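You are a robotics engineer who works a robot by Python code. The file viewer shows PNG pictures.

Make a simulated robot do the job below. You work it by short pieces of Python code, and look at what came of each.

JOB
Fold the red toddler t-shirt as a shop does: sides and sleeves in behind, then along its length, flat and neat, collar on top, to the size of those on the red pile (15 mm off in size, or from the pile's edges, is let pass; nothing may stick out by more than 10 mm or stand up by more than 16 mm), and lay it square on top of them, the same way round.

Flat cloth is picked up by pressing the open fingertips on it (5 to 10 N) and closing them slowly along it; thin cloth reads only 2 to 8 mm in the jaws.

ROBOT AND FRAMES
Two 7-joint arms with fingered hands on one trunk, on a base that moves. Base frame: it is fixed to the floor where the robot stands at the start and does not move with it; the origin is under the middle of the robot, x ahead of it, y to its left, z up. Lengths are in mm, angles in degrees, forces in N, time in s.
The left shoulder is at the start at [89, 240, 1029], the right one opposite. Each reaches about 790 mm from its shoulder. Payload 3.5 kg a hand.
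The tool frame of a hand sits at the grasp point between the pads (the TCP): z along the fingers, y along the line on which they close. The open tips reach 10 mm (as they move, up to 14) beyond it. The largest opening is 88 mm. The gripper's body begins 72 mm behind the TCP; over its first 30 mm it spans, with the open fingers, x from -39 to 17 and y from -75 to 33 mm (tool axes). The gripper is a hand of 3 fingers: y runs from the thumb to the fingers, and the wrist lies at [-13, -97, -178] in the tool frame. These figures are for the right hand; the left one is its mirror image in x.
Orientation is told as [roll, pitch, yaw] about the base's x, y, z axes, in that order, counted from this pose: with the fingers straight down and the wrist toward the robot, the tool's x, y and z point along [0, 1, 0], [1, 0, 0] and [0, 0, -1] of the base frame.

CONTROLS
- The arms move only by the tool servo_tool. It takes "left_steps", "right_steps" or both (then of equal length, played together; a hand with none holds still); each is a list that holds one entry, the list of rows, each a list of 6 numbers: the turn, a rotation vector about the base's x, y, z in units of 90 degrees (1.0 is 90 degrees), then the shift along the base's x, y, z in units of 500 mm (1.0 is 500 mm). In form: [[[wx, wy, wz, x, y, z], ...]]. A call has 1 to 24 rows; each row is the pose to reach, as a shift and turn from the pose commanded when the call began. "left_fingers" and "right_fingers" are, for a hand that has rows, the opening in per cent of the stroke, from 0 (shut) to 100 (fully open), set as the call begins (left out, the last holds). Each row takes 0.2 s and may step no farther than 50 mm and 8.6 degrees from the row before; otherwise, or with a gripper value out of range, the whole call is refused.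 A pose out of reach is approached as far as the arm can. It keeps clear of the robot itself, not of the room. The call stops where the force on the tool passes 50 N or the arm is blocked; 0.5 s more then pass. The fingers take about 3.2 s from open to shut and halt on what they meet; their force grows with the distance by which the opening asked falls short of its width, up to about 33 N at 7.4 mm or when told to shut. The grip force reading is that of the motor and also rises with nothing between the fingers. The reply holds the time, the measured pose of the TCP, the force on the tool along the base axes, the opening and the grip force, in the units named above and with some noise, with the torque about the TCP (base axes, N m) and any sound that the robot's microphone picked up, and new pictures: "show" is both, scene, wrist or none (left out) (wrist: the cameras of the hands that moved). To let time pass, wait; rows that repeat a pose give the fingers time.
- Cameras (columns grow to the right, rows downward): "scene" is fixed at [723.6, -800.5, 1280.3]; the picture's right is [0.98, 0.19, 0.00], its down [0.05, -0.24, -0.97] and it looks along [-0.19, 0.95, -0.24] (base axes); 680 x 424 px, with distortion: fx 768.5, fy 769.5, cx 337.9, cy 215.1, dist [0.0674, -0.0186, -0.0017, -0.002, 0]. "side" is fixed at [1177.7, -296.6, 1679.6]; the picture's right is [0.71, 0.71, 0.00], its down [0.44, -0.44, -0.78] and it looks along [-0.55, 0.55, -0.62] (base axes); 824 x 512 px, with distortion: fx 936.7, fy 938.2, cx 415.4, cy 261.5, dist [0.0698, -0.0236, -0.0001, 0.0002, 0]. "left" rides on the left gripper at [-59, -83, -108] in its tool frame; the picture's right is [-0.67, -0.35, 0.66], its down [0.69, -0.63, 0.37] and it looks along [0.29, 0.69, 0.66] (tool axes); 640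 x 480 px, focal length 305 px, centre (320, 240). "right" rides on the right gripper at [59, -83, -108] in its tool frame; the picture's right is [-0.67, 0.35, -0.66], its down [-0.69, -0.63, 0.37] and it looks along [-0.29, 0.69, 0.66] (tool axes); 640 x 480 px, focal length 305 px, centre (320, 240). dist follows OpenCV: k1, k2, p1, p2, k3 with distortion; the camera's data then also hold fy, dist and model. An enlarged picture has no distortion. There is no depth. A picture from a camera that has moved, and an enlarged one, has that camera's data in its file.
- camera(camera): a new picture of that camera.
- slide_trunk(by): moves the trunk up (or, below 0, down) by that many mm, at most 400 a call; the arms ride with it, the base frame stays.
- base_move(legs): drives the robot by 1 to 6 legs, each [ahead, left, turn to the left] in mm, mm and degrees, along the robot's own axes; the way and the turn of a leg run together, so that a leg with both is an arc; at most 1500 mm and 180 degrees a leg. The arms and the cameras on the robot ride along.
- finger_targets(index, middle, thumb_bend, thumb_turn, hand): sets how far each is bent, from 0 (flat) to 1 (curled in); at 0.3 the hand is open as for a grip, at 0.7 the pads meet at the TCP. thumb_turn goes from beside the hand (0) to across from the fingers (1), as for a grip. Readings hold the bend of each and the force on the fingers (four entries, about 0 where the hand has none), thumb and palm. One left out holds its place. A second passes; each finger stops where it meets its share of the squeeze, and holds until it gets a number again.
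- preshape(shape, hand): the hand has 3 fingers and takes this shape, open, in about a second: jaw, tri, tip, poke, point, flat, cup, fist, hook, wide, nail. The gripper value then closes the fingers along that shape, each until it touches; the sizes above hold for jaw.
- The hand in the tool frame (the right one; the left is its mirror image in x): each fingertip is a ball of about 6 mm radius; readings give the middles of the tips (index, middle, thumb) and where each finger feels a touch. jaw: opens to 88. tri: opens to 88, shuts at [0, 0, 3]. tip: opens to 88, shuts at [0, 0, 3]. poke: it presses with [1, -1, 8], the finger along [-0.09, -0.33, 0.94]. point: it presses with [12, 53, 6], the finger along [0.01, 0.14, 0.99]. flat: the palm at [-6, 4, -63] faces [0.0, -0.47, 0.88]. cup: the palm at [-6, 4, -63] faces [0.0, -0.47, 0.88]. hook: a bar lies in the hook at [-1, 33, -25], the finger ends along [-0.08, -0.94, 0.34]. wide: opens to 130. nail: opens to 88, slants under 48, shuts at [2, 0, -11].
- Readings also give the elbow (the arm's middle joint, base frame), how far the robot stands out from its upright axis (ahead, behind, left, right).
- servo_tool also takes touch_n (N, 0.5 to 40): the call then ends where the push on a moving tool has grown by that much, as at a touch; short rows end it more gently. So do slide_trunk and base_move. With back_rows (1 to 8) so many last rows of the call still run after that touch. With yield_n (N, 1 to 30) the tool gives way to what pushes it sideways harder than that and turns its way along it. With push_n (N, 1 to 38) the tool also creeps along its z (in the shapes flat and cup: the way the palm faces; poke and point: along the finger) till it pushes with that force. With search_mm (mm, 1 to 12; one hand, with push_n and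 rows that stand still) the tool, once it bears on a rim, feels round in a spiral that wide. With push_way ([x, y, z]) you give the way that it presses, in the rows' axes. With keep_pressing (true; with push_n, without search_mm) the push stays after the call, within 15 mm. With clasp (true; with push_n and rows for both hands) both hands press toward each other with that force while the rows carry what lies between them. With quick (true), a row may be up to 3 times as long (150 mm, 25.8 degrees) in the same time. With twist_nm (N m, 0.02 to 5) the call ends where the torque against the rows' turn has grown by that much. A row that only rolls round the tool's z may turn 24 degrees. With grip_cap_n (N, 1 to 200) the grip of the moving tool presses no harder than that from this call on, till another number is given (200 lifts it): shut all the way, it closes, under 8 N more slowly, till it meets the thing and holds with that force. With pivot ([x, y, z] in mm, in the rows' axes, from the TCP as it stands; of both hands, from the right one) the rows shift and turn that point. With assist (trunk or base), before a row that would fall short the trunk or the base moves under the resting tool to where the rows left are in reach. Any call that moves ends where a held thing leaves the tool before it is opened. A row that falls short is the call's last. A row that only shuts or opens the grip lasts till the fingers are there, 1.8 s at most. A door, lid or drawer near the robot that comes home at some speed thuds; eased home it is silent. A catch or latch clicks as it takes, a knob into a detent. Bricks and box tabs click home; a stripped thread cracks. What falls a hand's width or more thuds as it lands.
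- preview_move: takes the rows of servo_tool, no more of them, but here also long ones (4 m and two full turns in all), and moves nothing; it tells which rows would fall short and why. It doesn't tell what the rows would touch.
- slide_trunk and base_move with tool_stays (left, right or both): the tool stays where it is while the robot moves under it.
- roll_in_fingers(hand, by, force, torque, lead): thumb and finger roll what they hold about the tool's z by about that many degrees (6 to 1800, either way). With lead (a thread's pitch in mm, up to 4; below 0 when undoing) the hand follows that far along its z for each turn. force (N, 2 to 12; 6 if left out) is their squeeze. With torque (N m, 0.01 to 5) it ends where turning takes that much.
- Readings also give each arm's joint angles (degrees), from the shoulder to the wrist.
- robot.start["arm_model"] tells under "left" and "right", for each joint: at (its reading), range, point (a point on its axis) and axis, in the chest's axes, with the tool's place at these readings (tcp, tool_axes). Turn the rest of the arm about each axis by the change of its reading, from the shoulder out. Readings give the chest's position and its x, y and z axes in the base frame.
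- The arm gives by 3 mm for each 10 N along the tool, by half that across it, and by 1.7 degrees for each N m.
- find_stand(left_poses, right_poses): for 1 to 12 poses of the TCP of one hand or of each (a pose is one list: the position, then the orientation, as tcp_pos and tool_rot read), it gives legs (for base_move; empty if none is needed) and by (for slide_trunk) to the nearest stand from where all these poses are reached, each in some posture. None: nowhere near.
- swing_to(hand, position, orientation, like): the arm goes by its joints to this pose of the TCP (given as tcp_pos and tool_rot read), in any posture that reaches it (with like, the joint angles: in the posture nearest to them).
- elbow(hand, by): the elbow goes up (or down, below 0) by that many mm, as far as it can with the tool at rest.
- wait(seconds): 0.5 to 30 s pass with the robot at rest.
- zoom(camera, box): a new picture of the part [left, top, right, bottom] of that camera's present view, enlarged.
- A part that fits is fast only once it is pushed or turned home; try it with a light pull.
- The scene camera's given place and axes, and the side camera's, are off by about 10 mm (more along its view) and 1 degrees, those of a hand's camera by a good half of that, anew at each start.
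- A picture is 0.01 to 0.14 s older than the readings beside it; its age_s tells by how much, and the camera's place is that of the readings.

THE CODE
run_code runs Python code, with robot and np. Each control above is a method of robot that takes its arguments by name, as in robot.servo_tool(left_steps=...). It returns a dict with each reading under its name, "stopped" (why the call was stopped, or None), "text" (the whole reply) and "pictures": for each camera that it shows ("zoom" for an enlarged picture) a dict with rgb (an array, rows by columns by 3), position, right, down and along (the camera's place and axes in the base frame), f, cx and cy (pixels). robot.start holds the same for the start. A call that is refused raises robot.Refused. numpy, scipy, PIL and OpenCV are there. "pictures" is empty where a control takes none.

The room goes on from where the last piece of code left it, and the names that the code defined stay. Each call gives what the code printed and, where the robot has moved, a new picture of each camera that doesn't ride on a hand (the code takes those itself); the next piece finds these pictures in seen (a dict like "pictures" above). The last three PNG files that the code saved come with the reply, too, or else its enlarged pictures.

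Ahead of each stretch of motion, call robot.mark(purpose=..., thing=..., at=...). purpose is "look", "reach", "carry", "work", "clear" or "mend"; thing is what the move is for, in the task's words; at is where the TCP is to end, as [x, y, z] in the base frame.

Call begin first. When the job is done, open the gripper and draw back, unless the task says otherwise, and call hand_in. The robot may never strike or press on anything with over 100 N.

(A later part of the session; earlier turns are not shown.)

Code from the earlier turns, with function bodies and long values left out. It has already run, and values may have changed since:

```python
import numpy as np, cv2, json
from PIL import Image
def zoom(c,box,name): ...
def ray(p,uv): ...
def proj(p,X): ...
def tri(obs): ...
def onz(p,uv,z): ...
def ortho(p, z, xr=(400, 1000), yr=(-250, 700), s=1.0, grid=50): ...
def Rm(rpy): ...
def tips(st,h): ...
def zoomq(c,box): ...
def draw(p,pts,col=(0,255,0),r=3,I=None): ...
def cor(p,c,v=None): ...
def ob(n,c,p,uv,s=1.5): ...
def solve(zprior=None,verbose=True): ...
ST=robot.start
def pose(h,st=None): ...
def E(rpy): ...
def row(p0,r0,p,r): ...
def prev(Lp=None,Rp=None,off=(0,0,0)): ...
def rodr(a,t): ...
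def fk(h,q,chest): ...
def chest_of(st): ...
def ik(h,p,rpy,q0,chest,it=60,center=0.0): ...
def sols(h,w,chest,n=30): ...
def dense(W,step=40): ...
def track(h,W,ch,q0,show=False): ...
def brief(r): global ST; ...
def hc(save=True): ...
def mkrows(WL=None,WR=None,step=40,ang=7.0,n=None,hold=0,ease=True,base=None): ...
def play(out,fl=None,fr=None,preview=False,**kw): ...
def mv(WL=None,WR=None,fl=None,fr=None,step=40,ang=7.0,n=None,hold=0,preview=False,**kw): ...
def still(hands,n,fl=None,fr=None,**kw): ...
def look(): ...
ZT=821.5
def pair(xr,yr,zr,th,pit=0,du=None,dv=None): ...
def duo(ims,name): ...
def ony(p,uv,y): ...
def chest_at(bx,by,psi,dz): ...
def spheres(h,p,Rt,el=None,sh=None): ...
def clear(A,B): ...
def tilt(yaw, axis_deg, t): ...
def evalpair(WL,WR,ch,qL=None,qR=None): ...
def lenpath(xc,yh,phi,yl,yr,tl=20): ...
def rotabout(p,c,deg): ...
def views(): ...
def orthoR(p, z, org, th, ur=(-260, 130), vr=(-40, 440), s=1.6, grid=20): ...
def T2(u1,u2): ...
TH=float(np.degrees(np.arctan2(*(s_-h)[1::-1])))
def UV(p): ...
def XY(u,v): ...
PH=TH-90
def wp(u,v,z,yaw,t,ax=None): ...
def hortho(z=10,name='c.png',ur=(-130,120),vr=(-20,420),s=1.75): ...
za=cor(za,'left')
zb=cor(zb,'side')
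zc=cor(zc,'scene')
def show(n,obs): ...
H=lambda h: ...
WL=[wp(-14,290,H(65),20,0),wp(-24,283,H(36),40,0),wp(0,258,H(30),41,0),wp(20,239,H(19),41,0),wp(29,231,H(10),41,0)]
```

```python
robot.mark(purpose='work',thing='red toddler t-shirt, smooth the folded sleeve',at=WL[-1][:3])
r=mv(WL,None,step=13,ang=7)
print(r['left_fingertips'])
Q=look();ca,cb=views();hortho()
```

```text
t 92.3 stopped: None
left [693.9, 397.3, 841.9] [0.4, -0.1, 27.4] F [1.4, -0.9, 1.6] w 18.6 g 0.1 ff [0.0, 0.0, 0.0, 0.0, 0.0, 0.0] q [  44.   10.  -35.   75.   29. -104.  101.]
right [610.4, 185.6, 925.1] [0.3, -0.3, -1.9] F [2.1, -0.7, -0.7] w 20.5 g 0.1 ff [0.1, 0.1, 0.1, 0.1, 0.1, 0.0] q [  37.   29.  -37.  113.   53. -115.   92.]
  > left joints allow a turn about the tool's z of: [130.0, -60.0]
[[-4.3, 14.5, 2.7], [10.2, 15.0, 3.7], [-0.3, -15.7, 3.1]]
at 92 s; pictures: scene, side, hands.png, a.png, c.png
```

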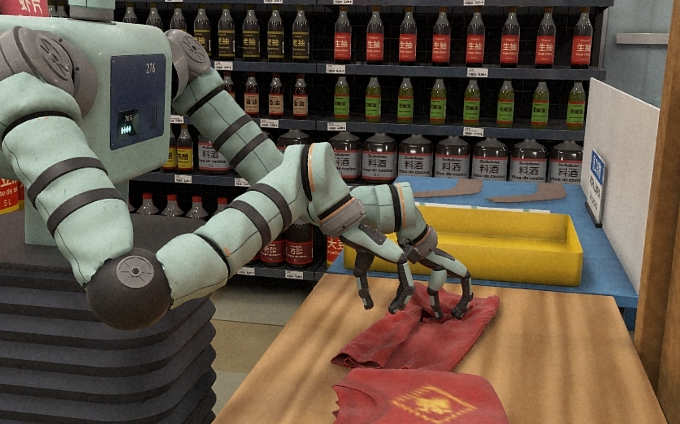

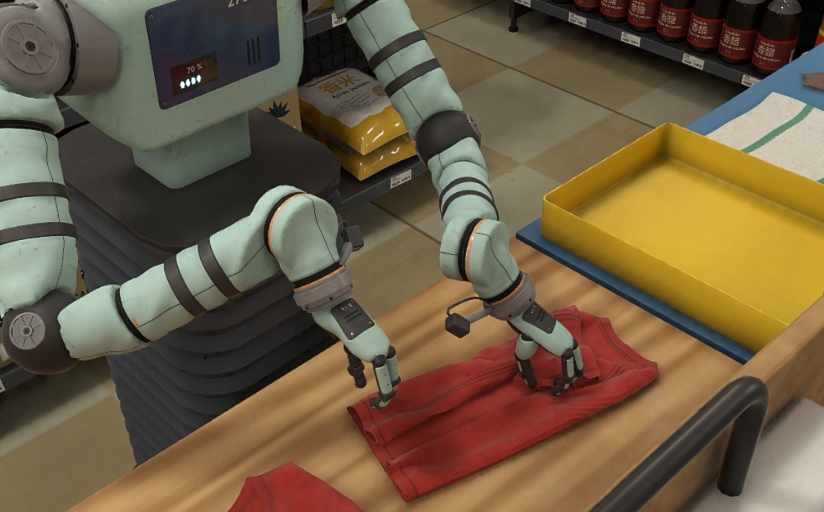

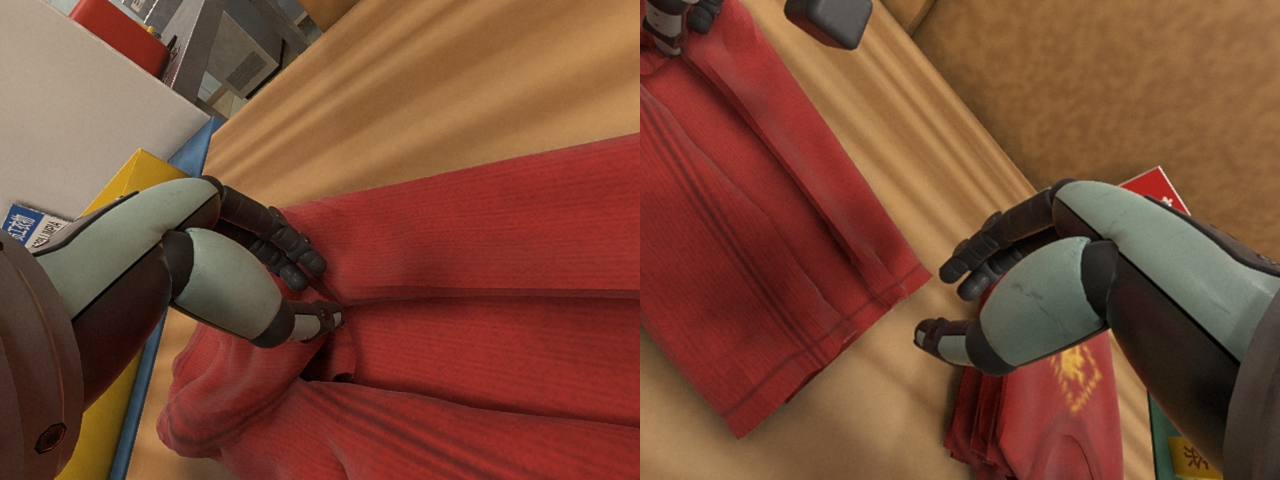

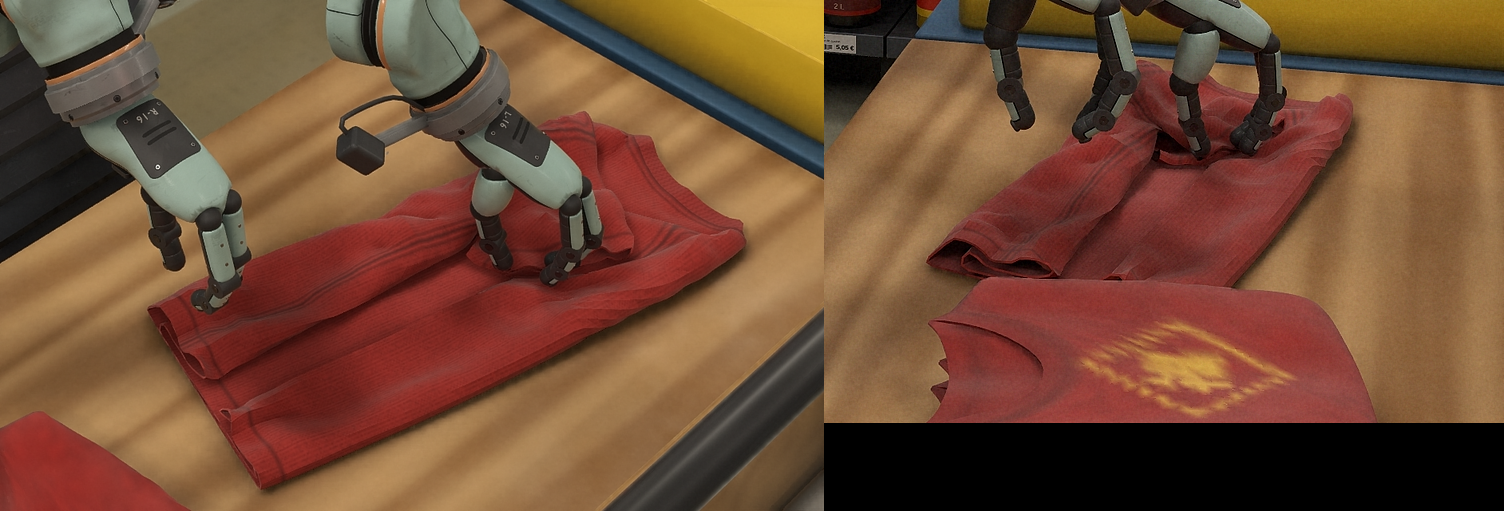

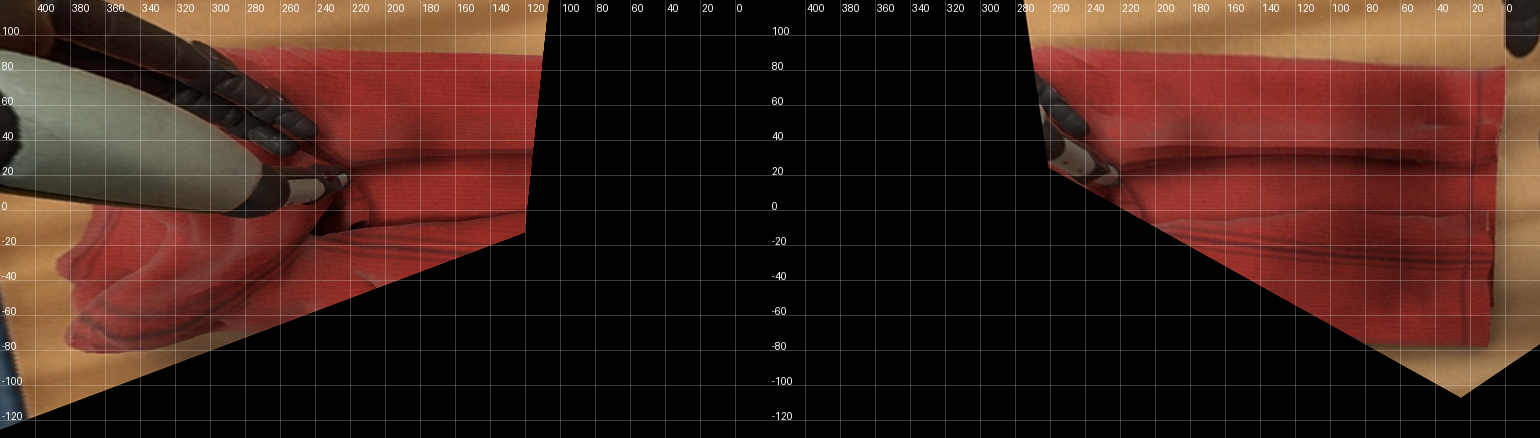

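```python
WL=[wp(28,233,H(26),43,0),wp(-10,275,H(52),65,0),wp(-56,316,H(36),88,0),wp(-57,317,H(7),90,0)]
WR=[wp(-5,10,H(88),22,0),wp(-35,45,H(66),55,0),wp(-64,72,H(36),86,0),wp(-65,74,H(7),88,0)]
o=evalpair(WL,WR,chest_of(ST),ST['left_joint angles'],ST['right_joint angles']);print(o)
mv(WL,WR,step=22,ang=7,preview=True)
if o[0]<2 and o[2]>10:
    robot.mark(purpose='work',thing='red toddler t-shirt, press the near fold flat',at=WL[-1][:3])
    r=mv(WL,WR,fl=60,fr=60,step=20,ang=6.8)
    r=still(['left','right'],6,push_n=7)
    Q=look();ca,cb=views()
```

```text
(0, 21, 58)
every row is in reach
left fingertips at the last pose, as now bent (base frame): [[639.0, 516.0, 835.0], [624.0, 519.0, 835.0], [627.0, 487.0, 835.0]]
right fingertips at the last pose, as now bent (base frame): [[564.0, 285.0, 835.0], [577.0, 281.0, 836.0], [559.0, 251.0, 836.0]]
t 96.2 stopped: None
left [630.8, 502.3, 838.4] [-0.2, -0.1, 75.7] F [1.3, 0.3, 1.0] w 52.8 g 0.0 ff [0.0, 0.0, 0.0, 0.0, 0.1, 0.1] q [  32.    0.  -13.   82.   23. -139.  140.]
right [564.3, 268.0, 838.7] [-0.2, -0.1, 73.6] F [1.0, 0.3, 0.2] w 53.8 g 0.1 ff [0.1, 0.0, 0.0, 0.1, 0.1, 0.0] q [ 41.  32. -50.  96.  79. -68.  -1.]
  > left joints allow a turn about the tool's z of: [350.0, -40.0]
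  > right joints allow a turn about the tool's z of: [100.0, -140.0]
t 97.7 stopped: None
left [630.6, 502.0, 833.9] [-0.3, -0.2, 75.6] F [0.1, -1.0, 3.9] w 52.8 g 0.0 ff [0.0, 0.0, 0.0, 0.0, 0.0, 0.0] q [  32.    1.  -14.   81.   22. -138.  140.]
right [564.1, 269.1, 832.5] [-0.3, -0.5, 73.6] F [1.6, 0.0, 5.7] w 53.8 g 0.1 ff [0.0, 0.0, 0.0, 0.1, 0.0, 0.1] q [ 41.  32. -50.  95.  78. -67.  -3.]
  > left joints allow a turn about the tool's z of: [350.0, -40.0]
  > right joints allow a turn about the tool's z of: [100.0, -140.0]
at 98 s; pictures: scene, side, tips.png, hands.png, a.png
```

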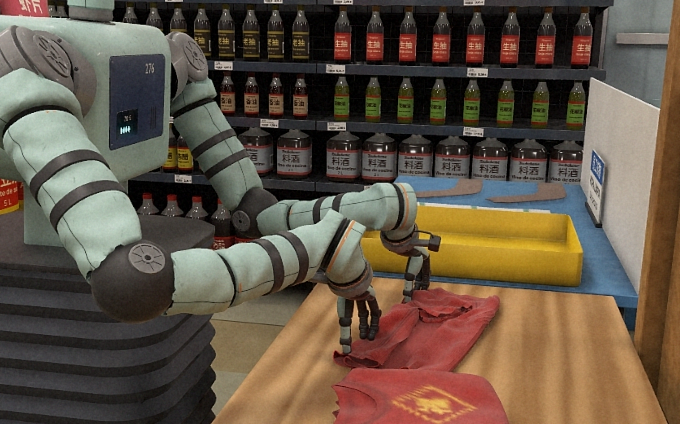

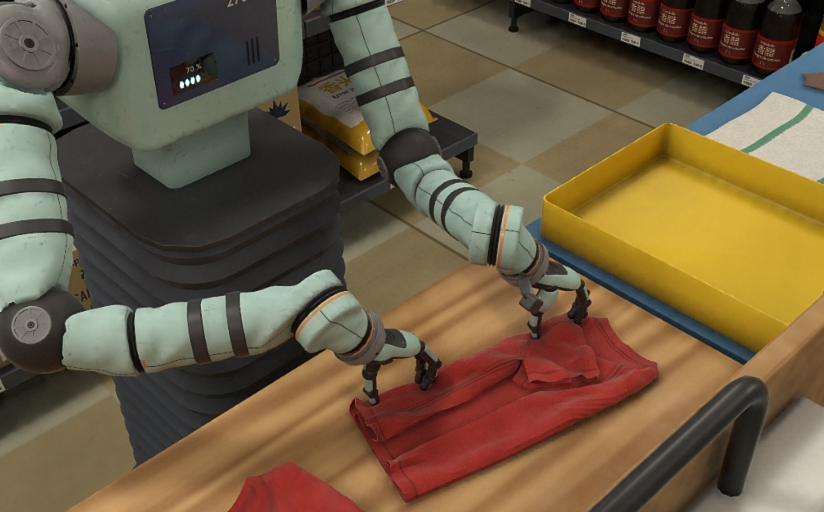

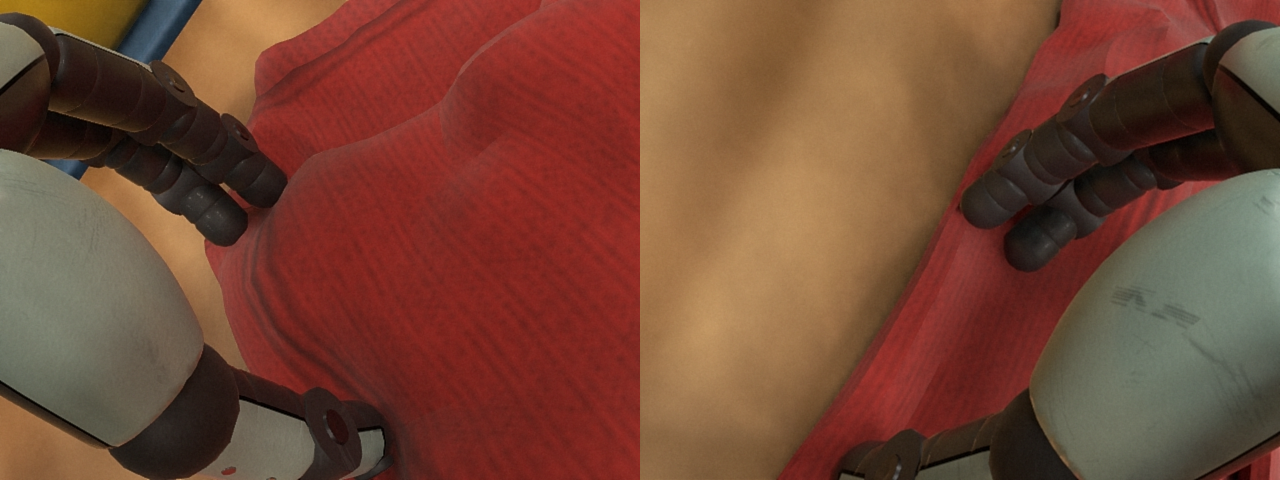

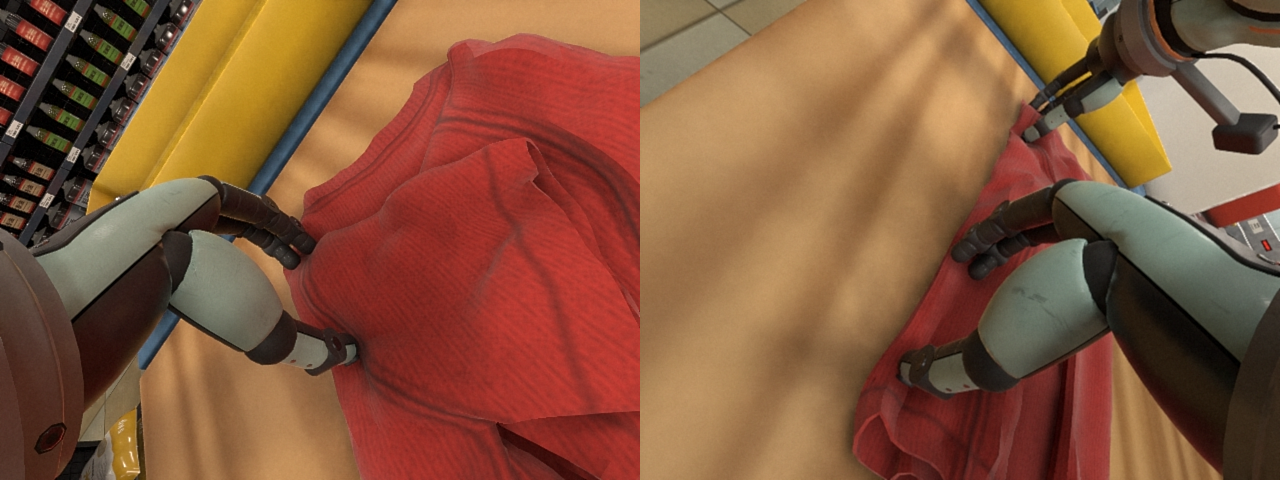

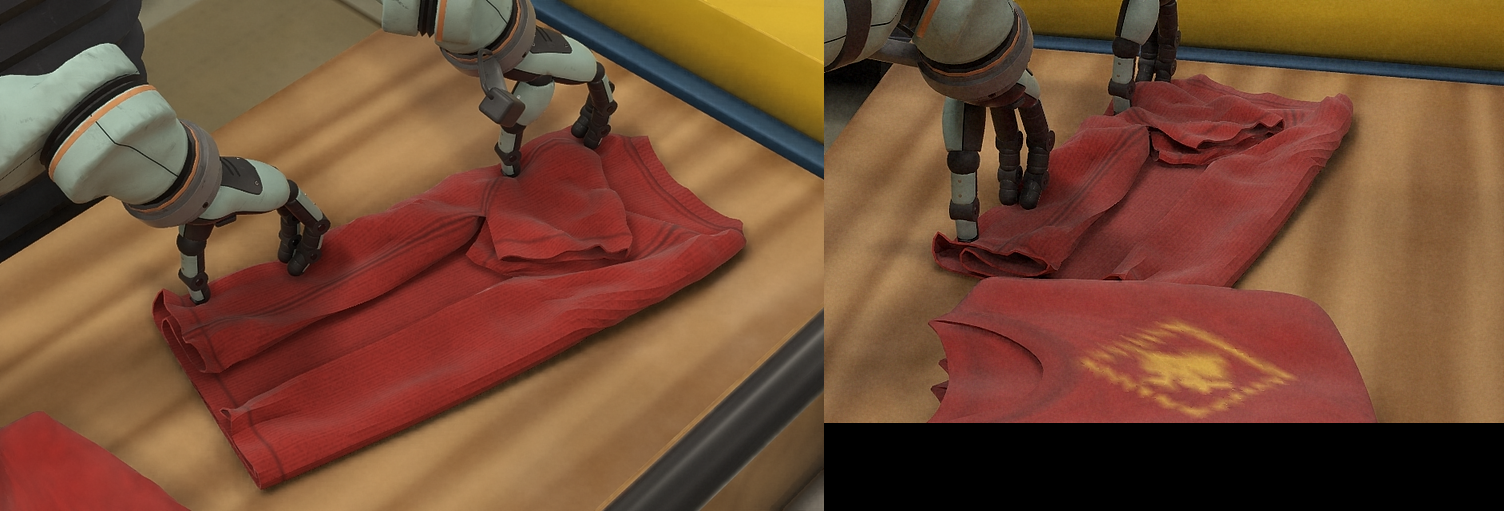

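```python
WL=[wp(-57,317,H(22),90,0),wp(-57,290,H(70),80,0)]
WR=[wp(-65,74,H(20),88,0),wp(-45,60,H(68),88,0)]
robot.mark(purpose='clear',thing='red toddler t-shirt',at=WL[-1][:3])
r=mv(WL,WR,step=22)
Q=look();ca,cb=views();hortho()
zb=zoomq('side',[470,290,670,414]);zc=zoomq('scene',[320,275,510,393]);duo([zb['rgb'],zc['rgb']],'b.png');zb=cor(zb,'side');zc=cor(zc,'scene')
```

```text
t 99.3 stopped: None
left [624.4, 475.6, 899.8] [0.1, 0.0, 66.2] F [-0.3, -0.7, -0.5] w 52.2 g 0.0 ff [0.1, 0.0, 0.1, 0.0, 0.0, 0.1] q [  34.   -2.  -14.   92.   31. -152.  137.]
right [580.9, 248.7, 896.3] [0.0, 0.2, 74.1] F [1.3, -1.0, 0.7] w 54.4 g 0.0 ff [0.1, 0.1, 0.0, 0.0, 0.0, 0.0] q [ 47.  38. -48. 100.  88. -74.   2.]
  > left joints allow a turn about the tool's z of: [360.0, -20.0]
  > right joints allow a turn about the tool's z of: [120.0, -150.0]
at 99 s; pictures: scene, side, a.png, c.png, b.png
```

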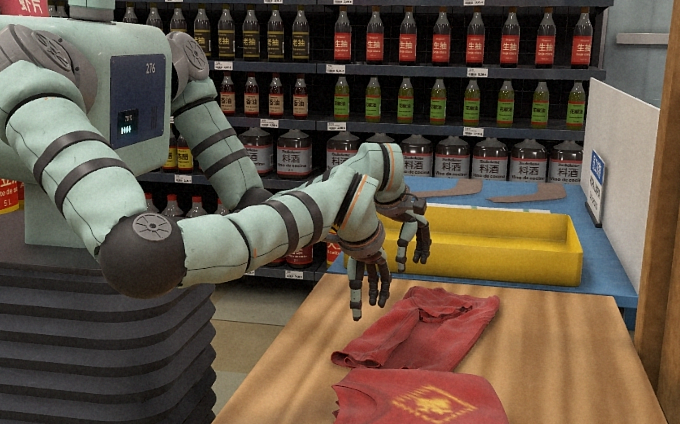

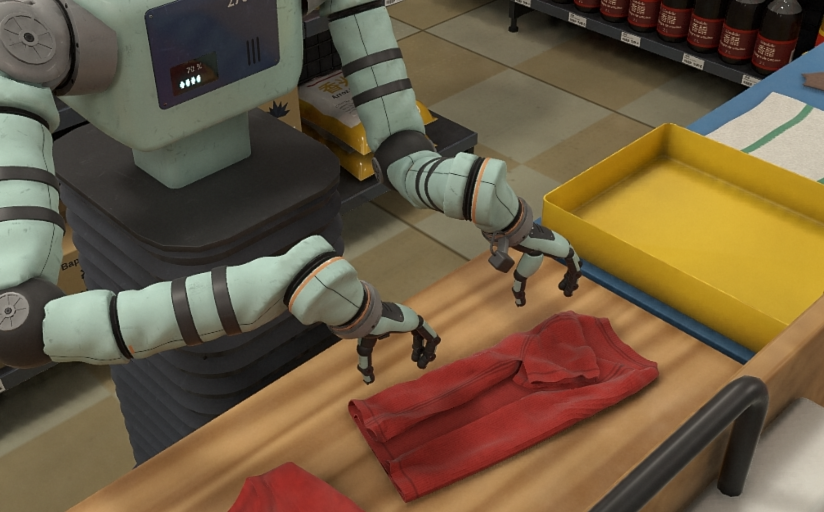

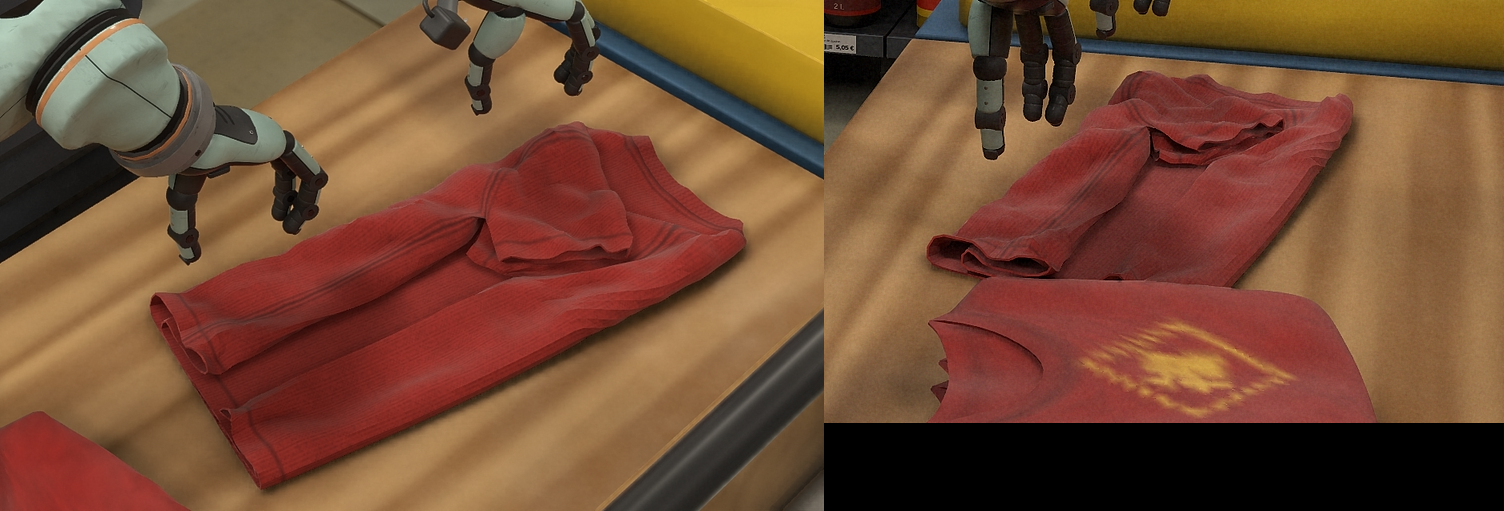

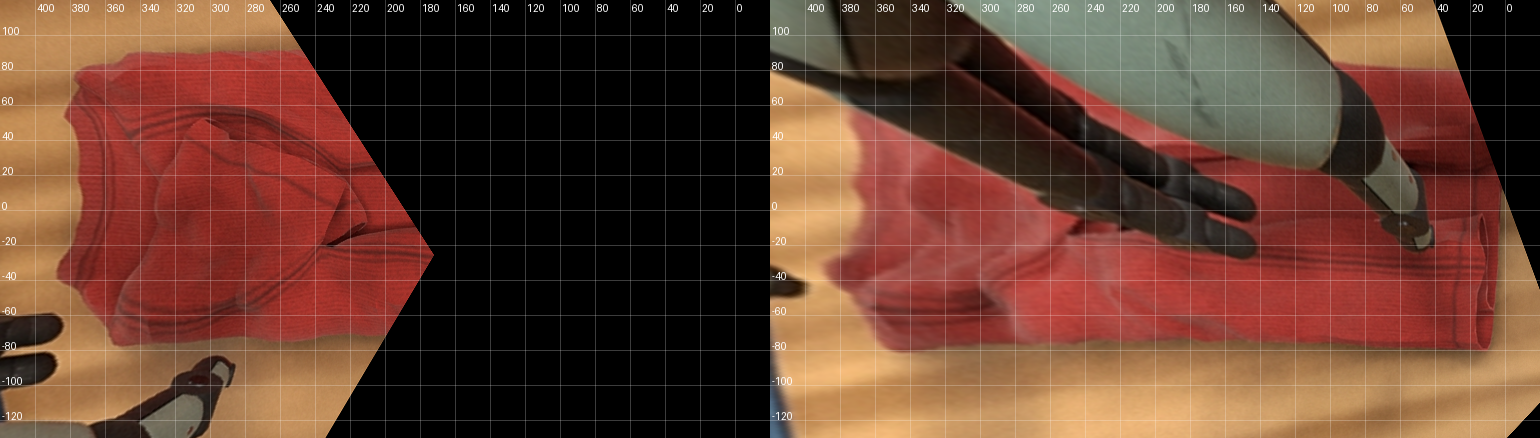

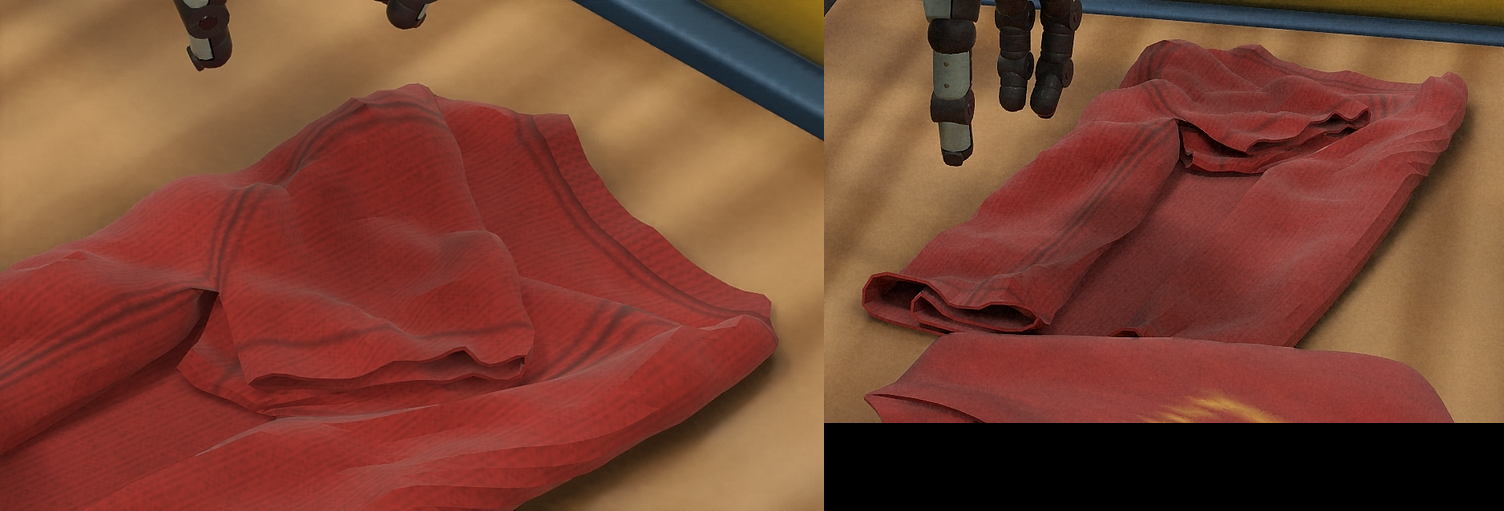

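```python
show('shoulder roll',[(zb,(420,84)),(zc,(1165-824,41))]);show('armpit',[(zb,(215,291)),(zc,(1175-824,119))]);show('cuff top',[(zb,(526,358)),(zc,(1367-824,110))])
show('neck near',[(zb,(568,115)),(zc,(1260-824,45))]);show('neck far',[(zb,(768,296)),(zc,(1440-824,78))])
def wl(u,v,z,yaw,t): return wp(u,v,z,yaw,t,ax=TH)
def lp(yl,yr,tl):
    A=[(25,832,0),(100,930,0),(195,1000,tl*.4),(280,950,tl*.8),(335,885,tl)]
    WL=[wl(-60,v,z,yl,t) for v,z,t in A]+[wl(-52,205,838,62,0)]
    WR=[wl(60,v,z,yr,t) for v,z,t in A]+[wl(62,205,838,112,0)]
    return WL,WR
res=[]
for yl,yr in [(50,100),(40,92),(60,110)]:
    WL,WR=lp(yl,yr,18)
    for bx in (133,165):
      for by in (303,260,220,180):
        for psi in (0,15,25,35,45):
          for dz in (40,100,181):
            o=evalpair(WL,WR,chest_at(bx,by,psi,dz),[35,10,-20,90,30,-130,130],[47,38,-48,100,88,-74,2]);res.append((o,yl,yr,bx,by,psi,dz))
for x in sorted(res,key=lambda x:(x[0][0]//3,-x[0][1]))[:30]: print(x)
```

```text
shoulder roll uv [-69.3 351.3] h 14.6 [0.1, 0.1]
armpit uv [-22.9 233.3] h 18.1 [1.2, 1.2]
cuff top uv [ 49.1 299.4] h 14.1 [0.3, 0.3]
neck near uv [-31.7 385.4] h 10.1 [2.8, 2.8]
neck far uv [ 62.3 387.7] h 5.4 [1.5, 1.5]
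((0, 9, 24), 40, 92, 165, 180, 35, 100)
((2, 5, 24), 40, 92, 165, 220, 35, 181)
((0, 4, 24), 40, 92, 165, 180, 45, 181)
((0, 3, 24), 40, 92, 133, 220, 35, 100)
((0, 3, 24), 40, 92, 165, 220, 35, 100)
((0, 3, 24), 40, 92, 165, 180, 45, 100)
((0, 2, 24), 40, 92, 133, 180, 45, 100)
((4, 0, 24), 50, 100, 133, 220, 35, 100)
((3, 0, 24), 50, 100, 165, 180, 45, 100)
((4, 0, 24), 50, 100, 165, 180, 45, 181)
((14, 1, 24), 50, 100, 165, 220, 35, 181)
((14, 0, 24), 50, 100, 165, 180, 35, 100)
((13, 0, 24), 40, 92, 133, 180, 45, 181)
((16, 0, 24), 50, 100, 133, 180, 45, 100)
((17, 0, 24), 40, 92, 133, 303, 25, 100)
((19, 4, 24), 50, 100, 133, 180, 35, 100)
((19, 0, 24), 40, 92, 165, 260, 35, 100)
((22, 6, 24), 40, 92, 165, 260, 25, 181)
((26, 0, 24), 40, 92, 133, 260, 35, 100)
((25, 0, 24), 40, 92, 133, 220, 25, 100)
((24, 0, 24), 40, 92, 133, 220, 35, 40)
((29, 2, 24), 40, 92, 133, 220, 35, 181)
((31, 1, 24), 50, 100, 165, 260, 25, 181)
((32, 0, 24), 40, 92, 133, 303, 25, 40)
((31, 0, 24), 40, 92, 165, 303, 25, 181)
((31, 0, 24), 40, 92, 165, 260, 35, 181)
((32, 0, 24), 40, 92, 165, 180, 25, 100)
((35, 12, 24), 40, 92, 165, 180, 35, 181)
((33, 0, 24), 60, 110, 133, 180, 35, 100)
((37, 5, 24), 40, 92, 165, 303, 15, 181)
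at 99 s; pictures: none, as the robot has not moved
```

```python
def detail(WL,WR,ch,qL,qR):
    for a,b in zip(WL,WR):
        a=np.array(a,float);b=np.array(b,float)
        qL,e1,m1,el1=ik('left',a[:3],a[3:],qL,ch,it=40);qR,e2,m2,el2=ik('right',b[:3],b[3:],qR,ch,it=40)
        print(a[:3].round(),qL.round(),round(e1),round(m1),(ch[1].T@(el1-ch[0])).round(),'|',qR.round(),round(e2),round(m2),'|',round(clear(spheres('left',a[:3],Rm(a[3:]),el1),spheres('right',b[:3],Rm(b[3:]),el2))))
np.set_printoptions(suppress=True,linewidth=220)
WL,WR=lp(40,92,18)
detail(WL,WR,chest_at(165,180,35,100),ST['left_joint angles'],ST['right_joint angles'])
res=[]
for yl,yr,tl in [(40,92,18),(40,92,8),(30,85,10)]:
    WL,WR=lp(yl,yr,tl)
    for bx in (165,190):
      for by in (230,200,170):
        for psi in (28,34,40):
          for dz in (100,140,181):
            o=evalpair(WL,WR,chest_at(bx,by,psi,dz),[35,10,-20,90,30,-130,130],[47,38,-48,100,88,-74,2]);res.append((o,yl,yr,tl,bx,by,psi,dz))
for x in sorted(res,key=lambda x:(x[0][0]//3,-x[0][1]))[:24]: print(x)
```

```text
[557. 219. 832.] [  60.  -11.  -68.   90.   53. -131.  126.] 0 12 [ 277.  113. -151.] | [ 18.  75. -23. 121.  86. -56.  12.] 0 23 | 37
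[576. 292. 930.] [  79.    4.  -62.  101.   82. -138.  136.] 0 26 [341. 157. -49.] | [ 43.  72. -28. 118.  97. -74.  27.] 0 26 | 37
[ 598.  384. 1000.] [  81.   16.  -47.  101.   90. -132.  120.] 0 32 [356. 218. -18.] | [ 72.  58. -41.  98. 108. -94.  36.] 0 46 | 37
[619. 467. 950.] [  69.   20.  -37.   93.   80. -117.   95.] 0 43 [345. 258. -69.] | [ 80.  39. -49.  70. 102. -96.  29.] 0 62 | 37
[632. 520. 885.] [  63.   20.  -34.   82.   72. -101.   76.] 0 43 [334. 271. -98.] | [ 85.  21. -50.  38.  96. -88.  12.] 0 36 | 37
[609. 392. 838.] [  62.    3.  -55.   87.   56. -131.  129.] 0 26 [ 315.  179. -131.] | [ 53.  48. -39.  87. 100. -74.  -8.] 0 57 | 24
((0, 19, 24), 30, 85, 10, 190, 170, 28, 140)
((0, 19, 24), 30, 85, 10, 190, 170, 34, 181)
((0, 18, 24), 30, 85, 10, 190, 170, 34, 140)
((0, 17, 24), 30, 85, 10, 165, 200, 28, 140)
((0, 17, 24), 30, 85, 10, 165, 170, 34, 140)
((0, 17, 24), 30, 85, 10, 190, 200, 28, 140)
((0, 16, 24), 40, 92, 8, 190, 170, 34, 181)
((0, 16, 24), 30, 85, 10, 165, 170, 34, 100)
((0, 16, 24), 30, 85, 10, 190, 200, 28, 181)
((0, 15, 24), 30, 85, 10, 190, 200, 34, 181)
((0, 15, 24), 30, 85, 10, 190, 170, 40, 140)
((0, 15, 24), 30, 85, 10, 190, 170, 40, 181)
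((0, 14, 24), 40, 92, 8, 190, 170, 34, 140)
((0, 14, 24), 30, 85, 10, 190, 230, 28, 181)
((0, 14, 24), 30, 85, 10, 190, 200, 34, 140)
((0, 13, 24), 40, 92, 8, 165, 170, 34, 140)
((0, 13, 24), 30, 85, 10, 165, 230, 28, 181)
((0, 13, 24), 30, 85, 10, 165, 200, 34, 140)
((0, 13, 24), 30, 85, 10, 165, 200, 34, 181)
((0, 13, 24), 30, 85, 10, 165, 170, 40, 140)
((0, 13, 24), 30, 85, 10, 165, 170, 40, 181)
((0, 13, 24), 30, 85, 10, 190, 230, 28, 140)
((0, 13, 24), 30, 85, 10, 190, 170, 40, 100)
((0, 12, 24), 40, 92, 18, 190, 170, 34, 140)
at 99 s; pictures: none, as the robot has not moved
```

```python
def emul(W,stand):
    x,y,psi=ST['robot x, y, heading'];d=psi-stand[2];out=[]
    for w in W:
        p=rotabout(w,np.array(stand[:2],float),d)-stand[:2]+[x,y]
        out.append(list(p)+[w[2]]+list((E([0,0,d])*E(w[3:])).as_euler('xyz',degrees=True)))
    return out
def pv(WL,WR,stand=None):
    if stand is not None: WL=emul(WL,stand) if WL else None;WR=emul(WR,stand) if WR else None
    kw={}
    if WL: kw['left_steps']=[[row(*pose('left'),w[:3],w[3:]) for w in WL]]
    if WR: kw['right_steps']=[[row(*pose('right'),w[:3],w[3:]) for w in WR]]
    print([l for l in robot.preview_move(**kw)['text'].split('\n') if 'fingertips' not in l])
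cur=[list(np.concatenate(pose(h))) for h in ('left','right')]
for stand in [(188,185,33),(188,160,33)]:
  for yl,yr in [(40,92),(30,85)]:
    WL,WR=lp(yl,yr,10)
    print(stand,yl);pv([cur[0],wl(-60,25,890,yl,0)]+WL,[cur[1],wl(60,25,890,yr,0)]+WR,stand)
```

```text
(188, 185, 33) 40
['every row is in reach']
(188, 185, 33) 30
['every row is in reach']
(188, 160, 33) 40
['right hand would fall short: row 7 (row 7: the arm is stretched; short by 21.0 mm and 0.0 degrees; another posture of the arm reaches the last pose; with assist the robot looks for a place from which the rows are in reach)']
(188, 160, 33) 30
['right hand would fall short: row 7 (row 7: the arm is stretched; short by 12.0 mm and 0.0 degrees; another posture of the arm reaches the last pose; with assist the robot looks for a place from which the rows are in reach)']
at 99 s; pictures: scene, side
```

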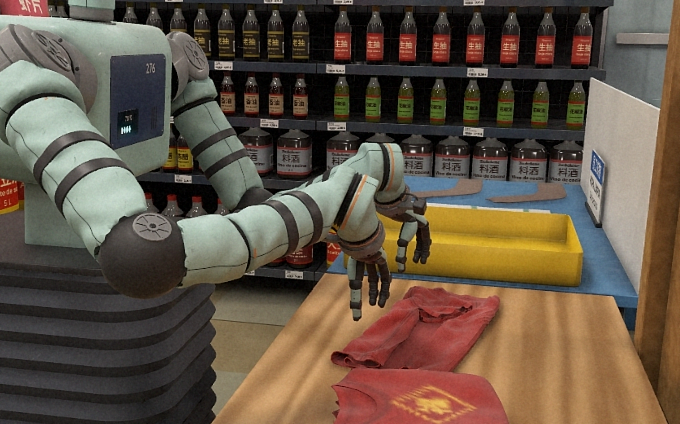

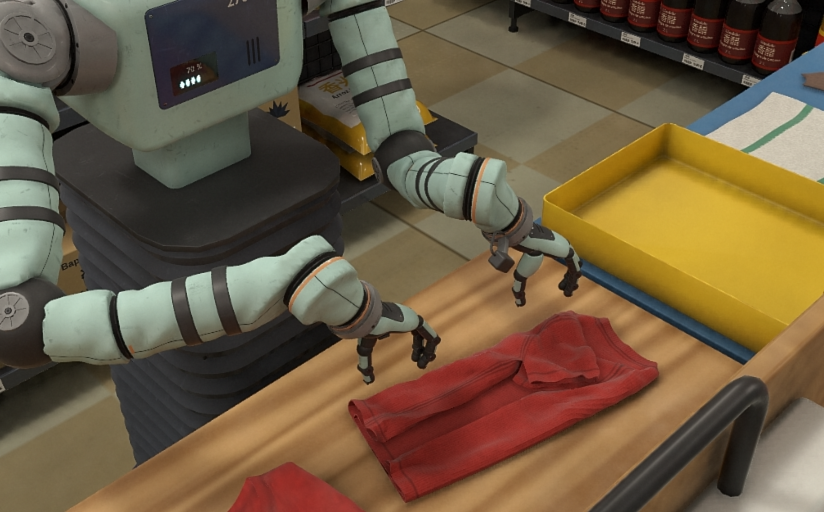

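```python
def leg_to(x,y,psi):
    x0,y0,p0=ST['robot x, y, heading'];t=np.radians(psi-p0)
    d=rotabout([x-x0,y-y0],np.zeros(2),-p0)
    V=np.eye(2) if abs(t)<1e-3 else np.array([[np.sin(t),-(1-np.cos(t))],[1-np.cos(t),np.sin(t)]])/t
    a=np.linalg.solve(V,d);return [float(a[0]),float(a[1]),float(psi-p0)]
lg=leg_to(188,192,34);print(lg)
robot.mark(purpose='reach',thing='red toddler t-shirt, hem corners',at=wl(-60,25,832,0,0)[:3])
r=robot.base_move(legs=[lg],tool_stays='both');brief(r);print(r['robot x, y, heading'],r['chest position'])
```

```text
[20.175583018870274, -124.21358843011768, 33.9]
t 104.7 stopped: None
left [624.9, 473.2, 900.0] [0.2, 0.2, 66.4] F [-0.1, 0.0, 0.1] w 52.2 g 0.1 ff [0.0, 0.0, 0.0, 0.0, 0.1, 0.1] q [  50.   -3.  -36.   74.   36. -128.  122.]
right [580.7, 247.0, 896.6] [0.3, 0.7, 74.2] F [0.6, -0.3, 0.5] w 54.4 g 0.1 ff [0.0, 0.0, 0.1, 0.0, 0.1, 0.0] q [ 22.  58. -38. 132.  63. -74.  44.]
[187.7, 185.4, 33.9] [180.2, 182.9, 1216.4]
at 105 s; pictures: scene, side
```

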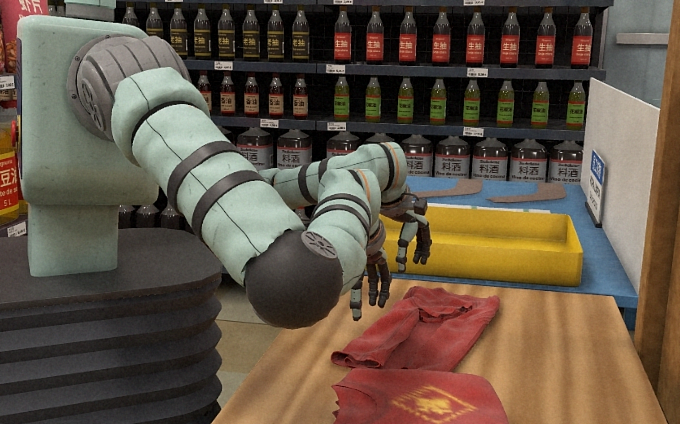

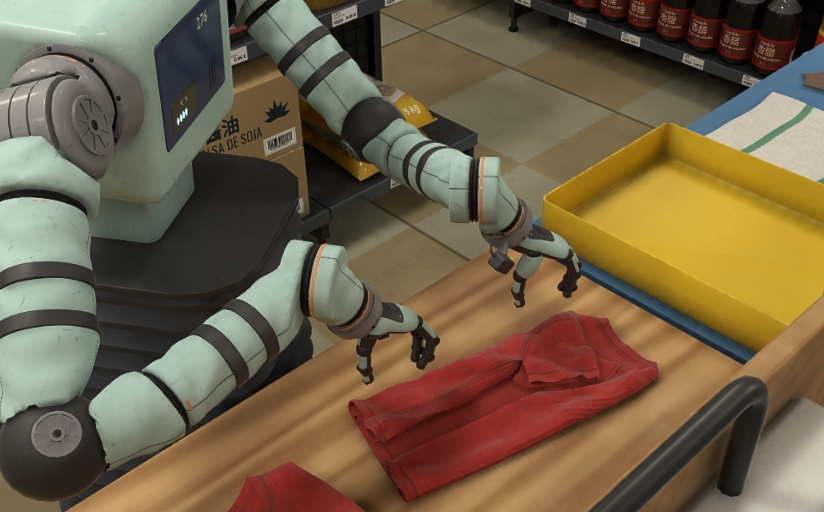

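```python
def wt(u,v,z,yaw,t): return wp(u,v,z,yaw,t,ax=PH+yaw)   # tilt in the hand's own closing plane
WL=[wt(-62,190,H(66),65,0),wt(-56,70,H(58),46,-1),wt(-52,28,H(30),40,-3),wt(-52,27,H(5),40,-3)]
WR=[wt(20,40,H(66),90,0),wt(55,27,H(54),92,-1),wt(58,25,H(30),92,-3),wt(58,25,H(5),92,-3)]
out=mkrows(WL,WR,step=26)
print(evalpair(out['left'],out['right'],chest_of(ST),ST['left_joint angles'],ST['right_joint angles']),len(out['left']))
play(out,preview=True)
```

```text
(0, 14, 23) 14
every row is in reach
left fingertips at the last pose, as now bent (base frame): [[596.0, 229.0, 835.0], [590.0, 243.0, 834.0], [536.0, 205.0, 832.0]]
right fingertips at the last pose, as now bent (base frame): [[673.0, 223.0, 834.0], [687.0, 220.0, 835.0], [665.0, 159.0, 832.0]]
at 105 s; pictures: scene, side
```

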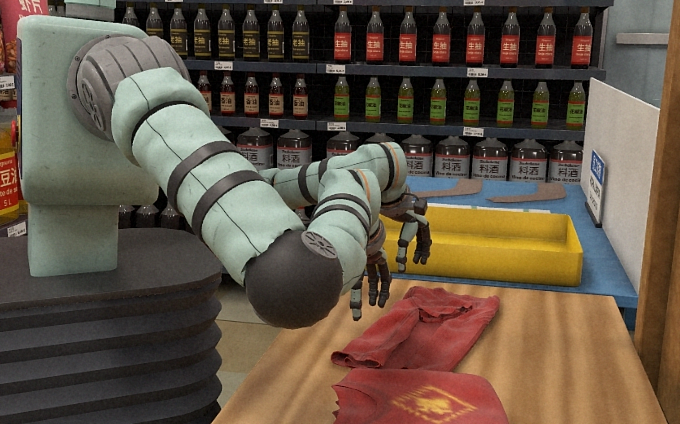

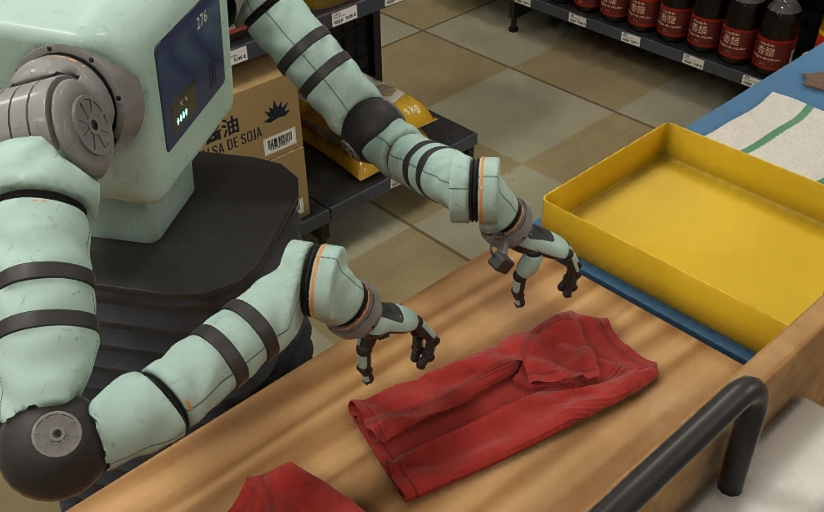

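```python
robot.mark(purpose='reach',thing='red toddler t-shirt, hem corners',at=WL[-1][:3])
r=play(out,fl=35,fr=35)
r=still(['left','right'],6,push_n=7)
print(r['left_fingertips'],r['right_fingertips'])
Q=look();ca,cb=views()
```

```text
t 108.6 stopped: None
left [564.8, 219.6, 836.9] [-0.1, -2.8, 26.1] F [0.6, -0.6, -0.3] w 31.0 g 0.1 ff [0.1, 0.0, 0.0, 0.0, 0.1, 0.0] q [  68.   -8.  -89.   82.   55. -107.  136.]
right [671.9, 190.3, 836.4] [0.1, -3.0, 77.9] F [0.5, -0.3, 1.9] w 30.4 g 0.1 ff [0.0, 0.0, 0.0, 0.0, 0.0, 0.0] q [ 14.  64. -33. 111.  76. -47.   3.]
  > left joints allow a turn about the tool's z of: [80.0, -20.0]
  > right joints allow a turn about the tool's z of: [70.0, -240.0]
t 110.3 stopped: None
left [565.3, 219.6, 832.2] [-0.1, -3.0, 26.1] F [-1.6, 0.9, 8.1] w 30.4 g 0.1 ff [0.0, 0.0, 0.1, 0.0, 0.0, 0.1] q [  68.   -8.  -90.   81.   54. -106.  136.]
right [671.1, 190.8, 834.6] [0.0, -2.9, 77.9] F [0.7, -1.0, 6.9] w 28.8 g 0.0 ff [0.0, 0.0, 0.0, 0.1, 0.0, 0.0] q [ 14.  64. -33. 111.  76. -47.   2.]
  > left joints allow a turn about the tool's z of: [80.0, -20.0]
  > right joints allow a turn about the tool's z of: [70.0, -240.0]
[[-3.9, 22.0, 3.9], [8.9, 20.8, 2.5], [-0.1, -22.8, 1.9]] [[5.4, 20.0, 4.2], [-9.1, 20.7, 3.2], [-1.0, -22.2, 3.7]]
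at 110 s; pictures: scene, side, tips.png, hands.png, a.png
```

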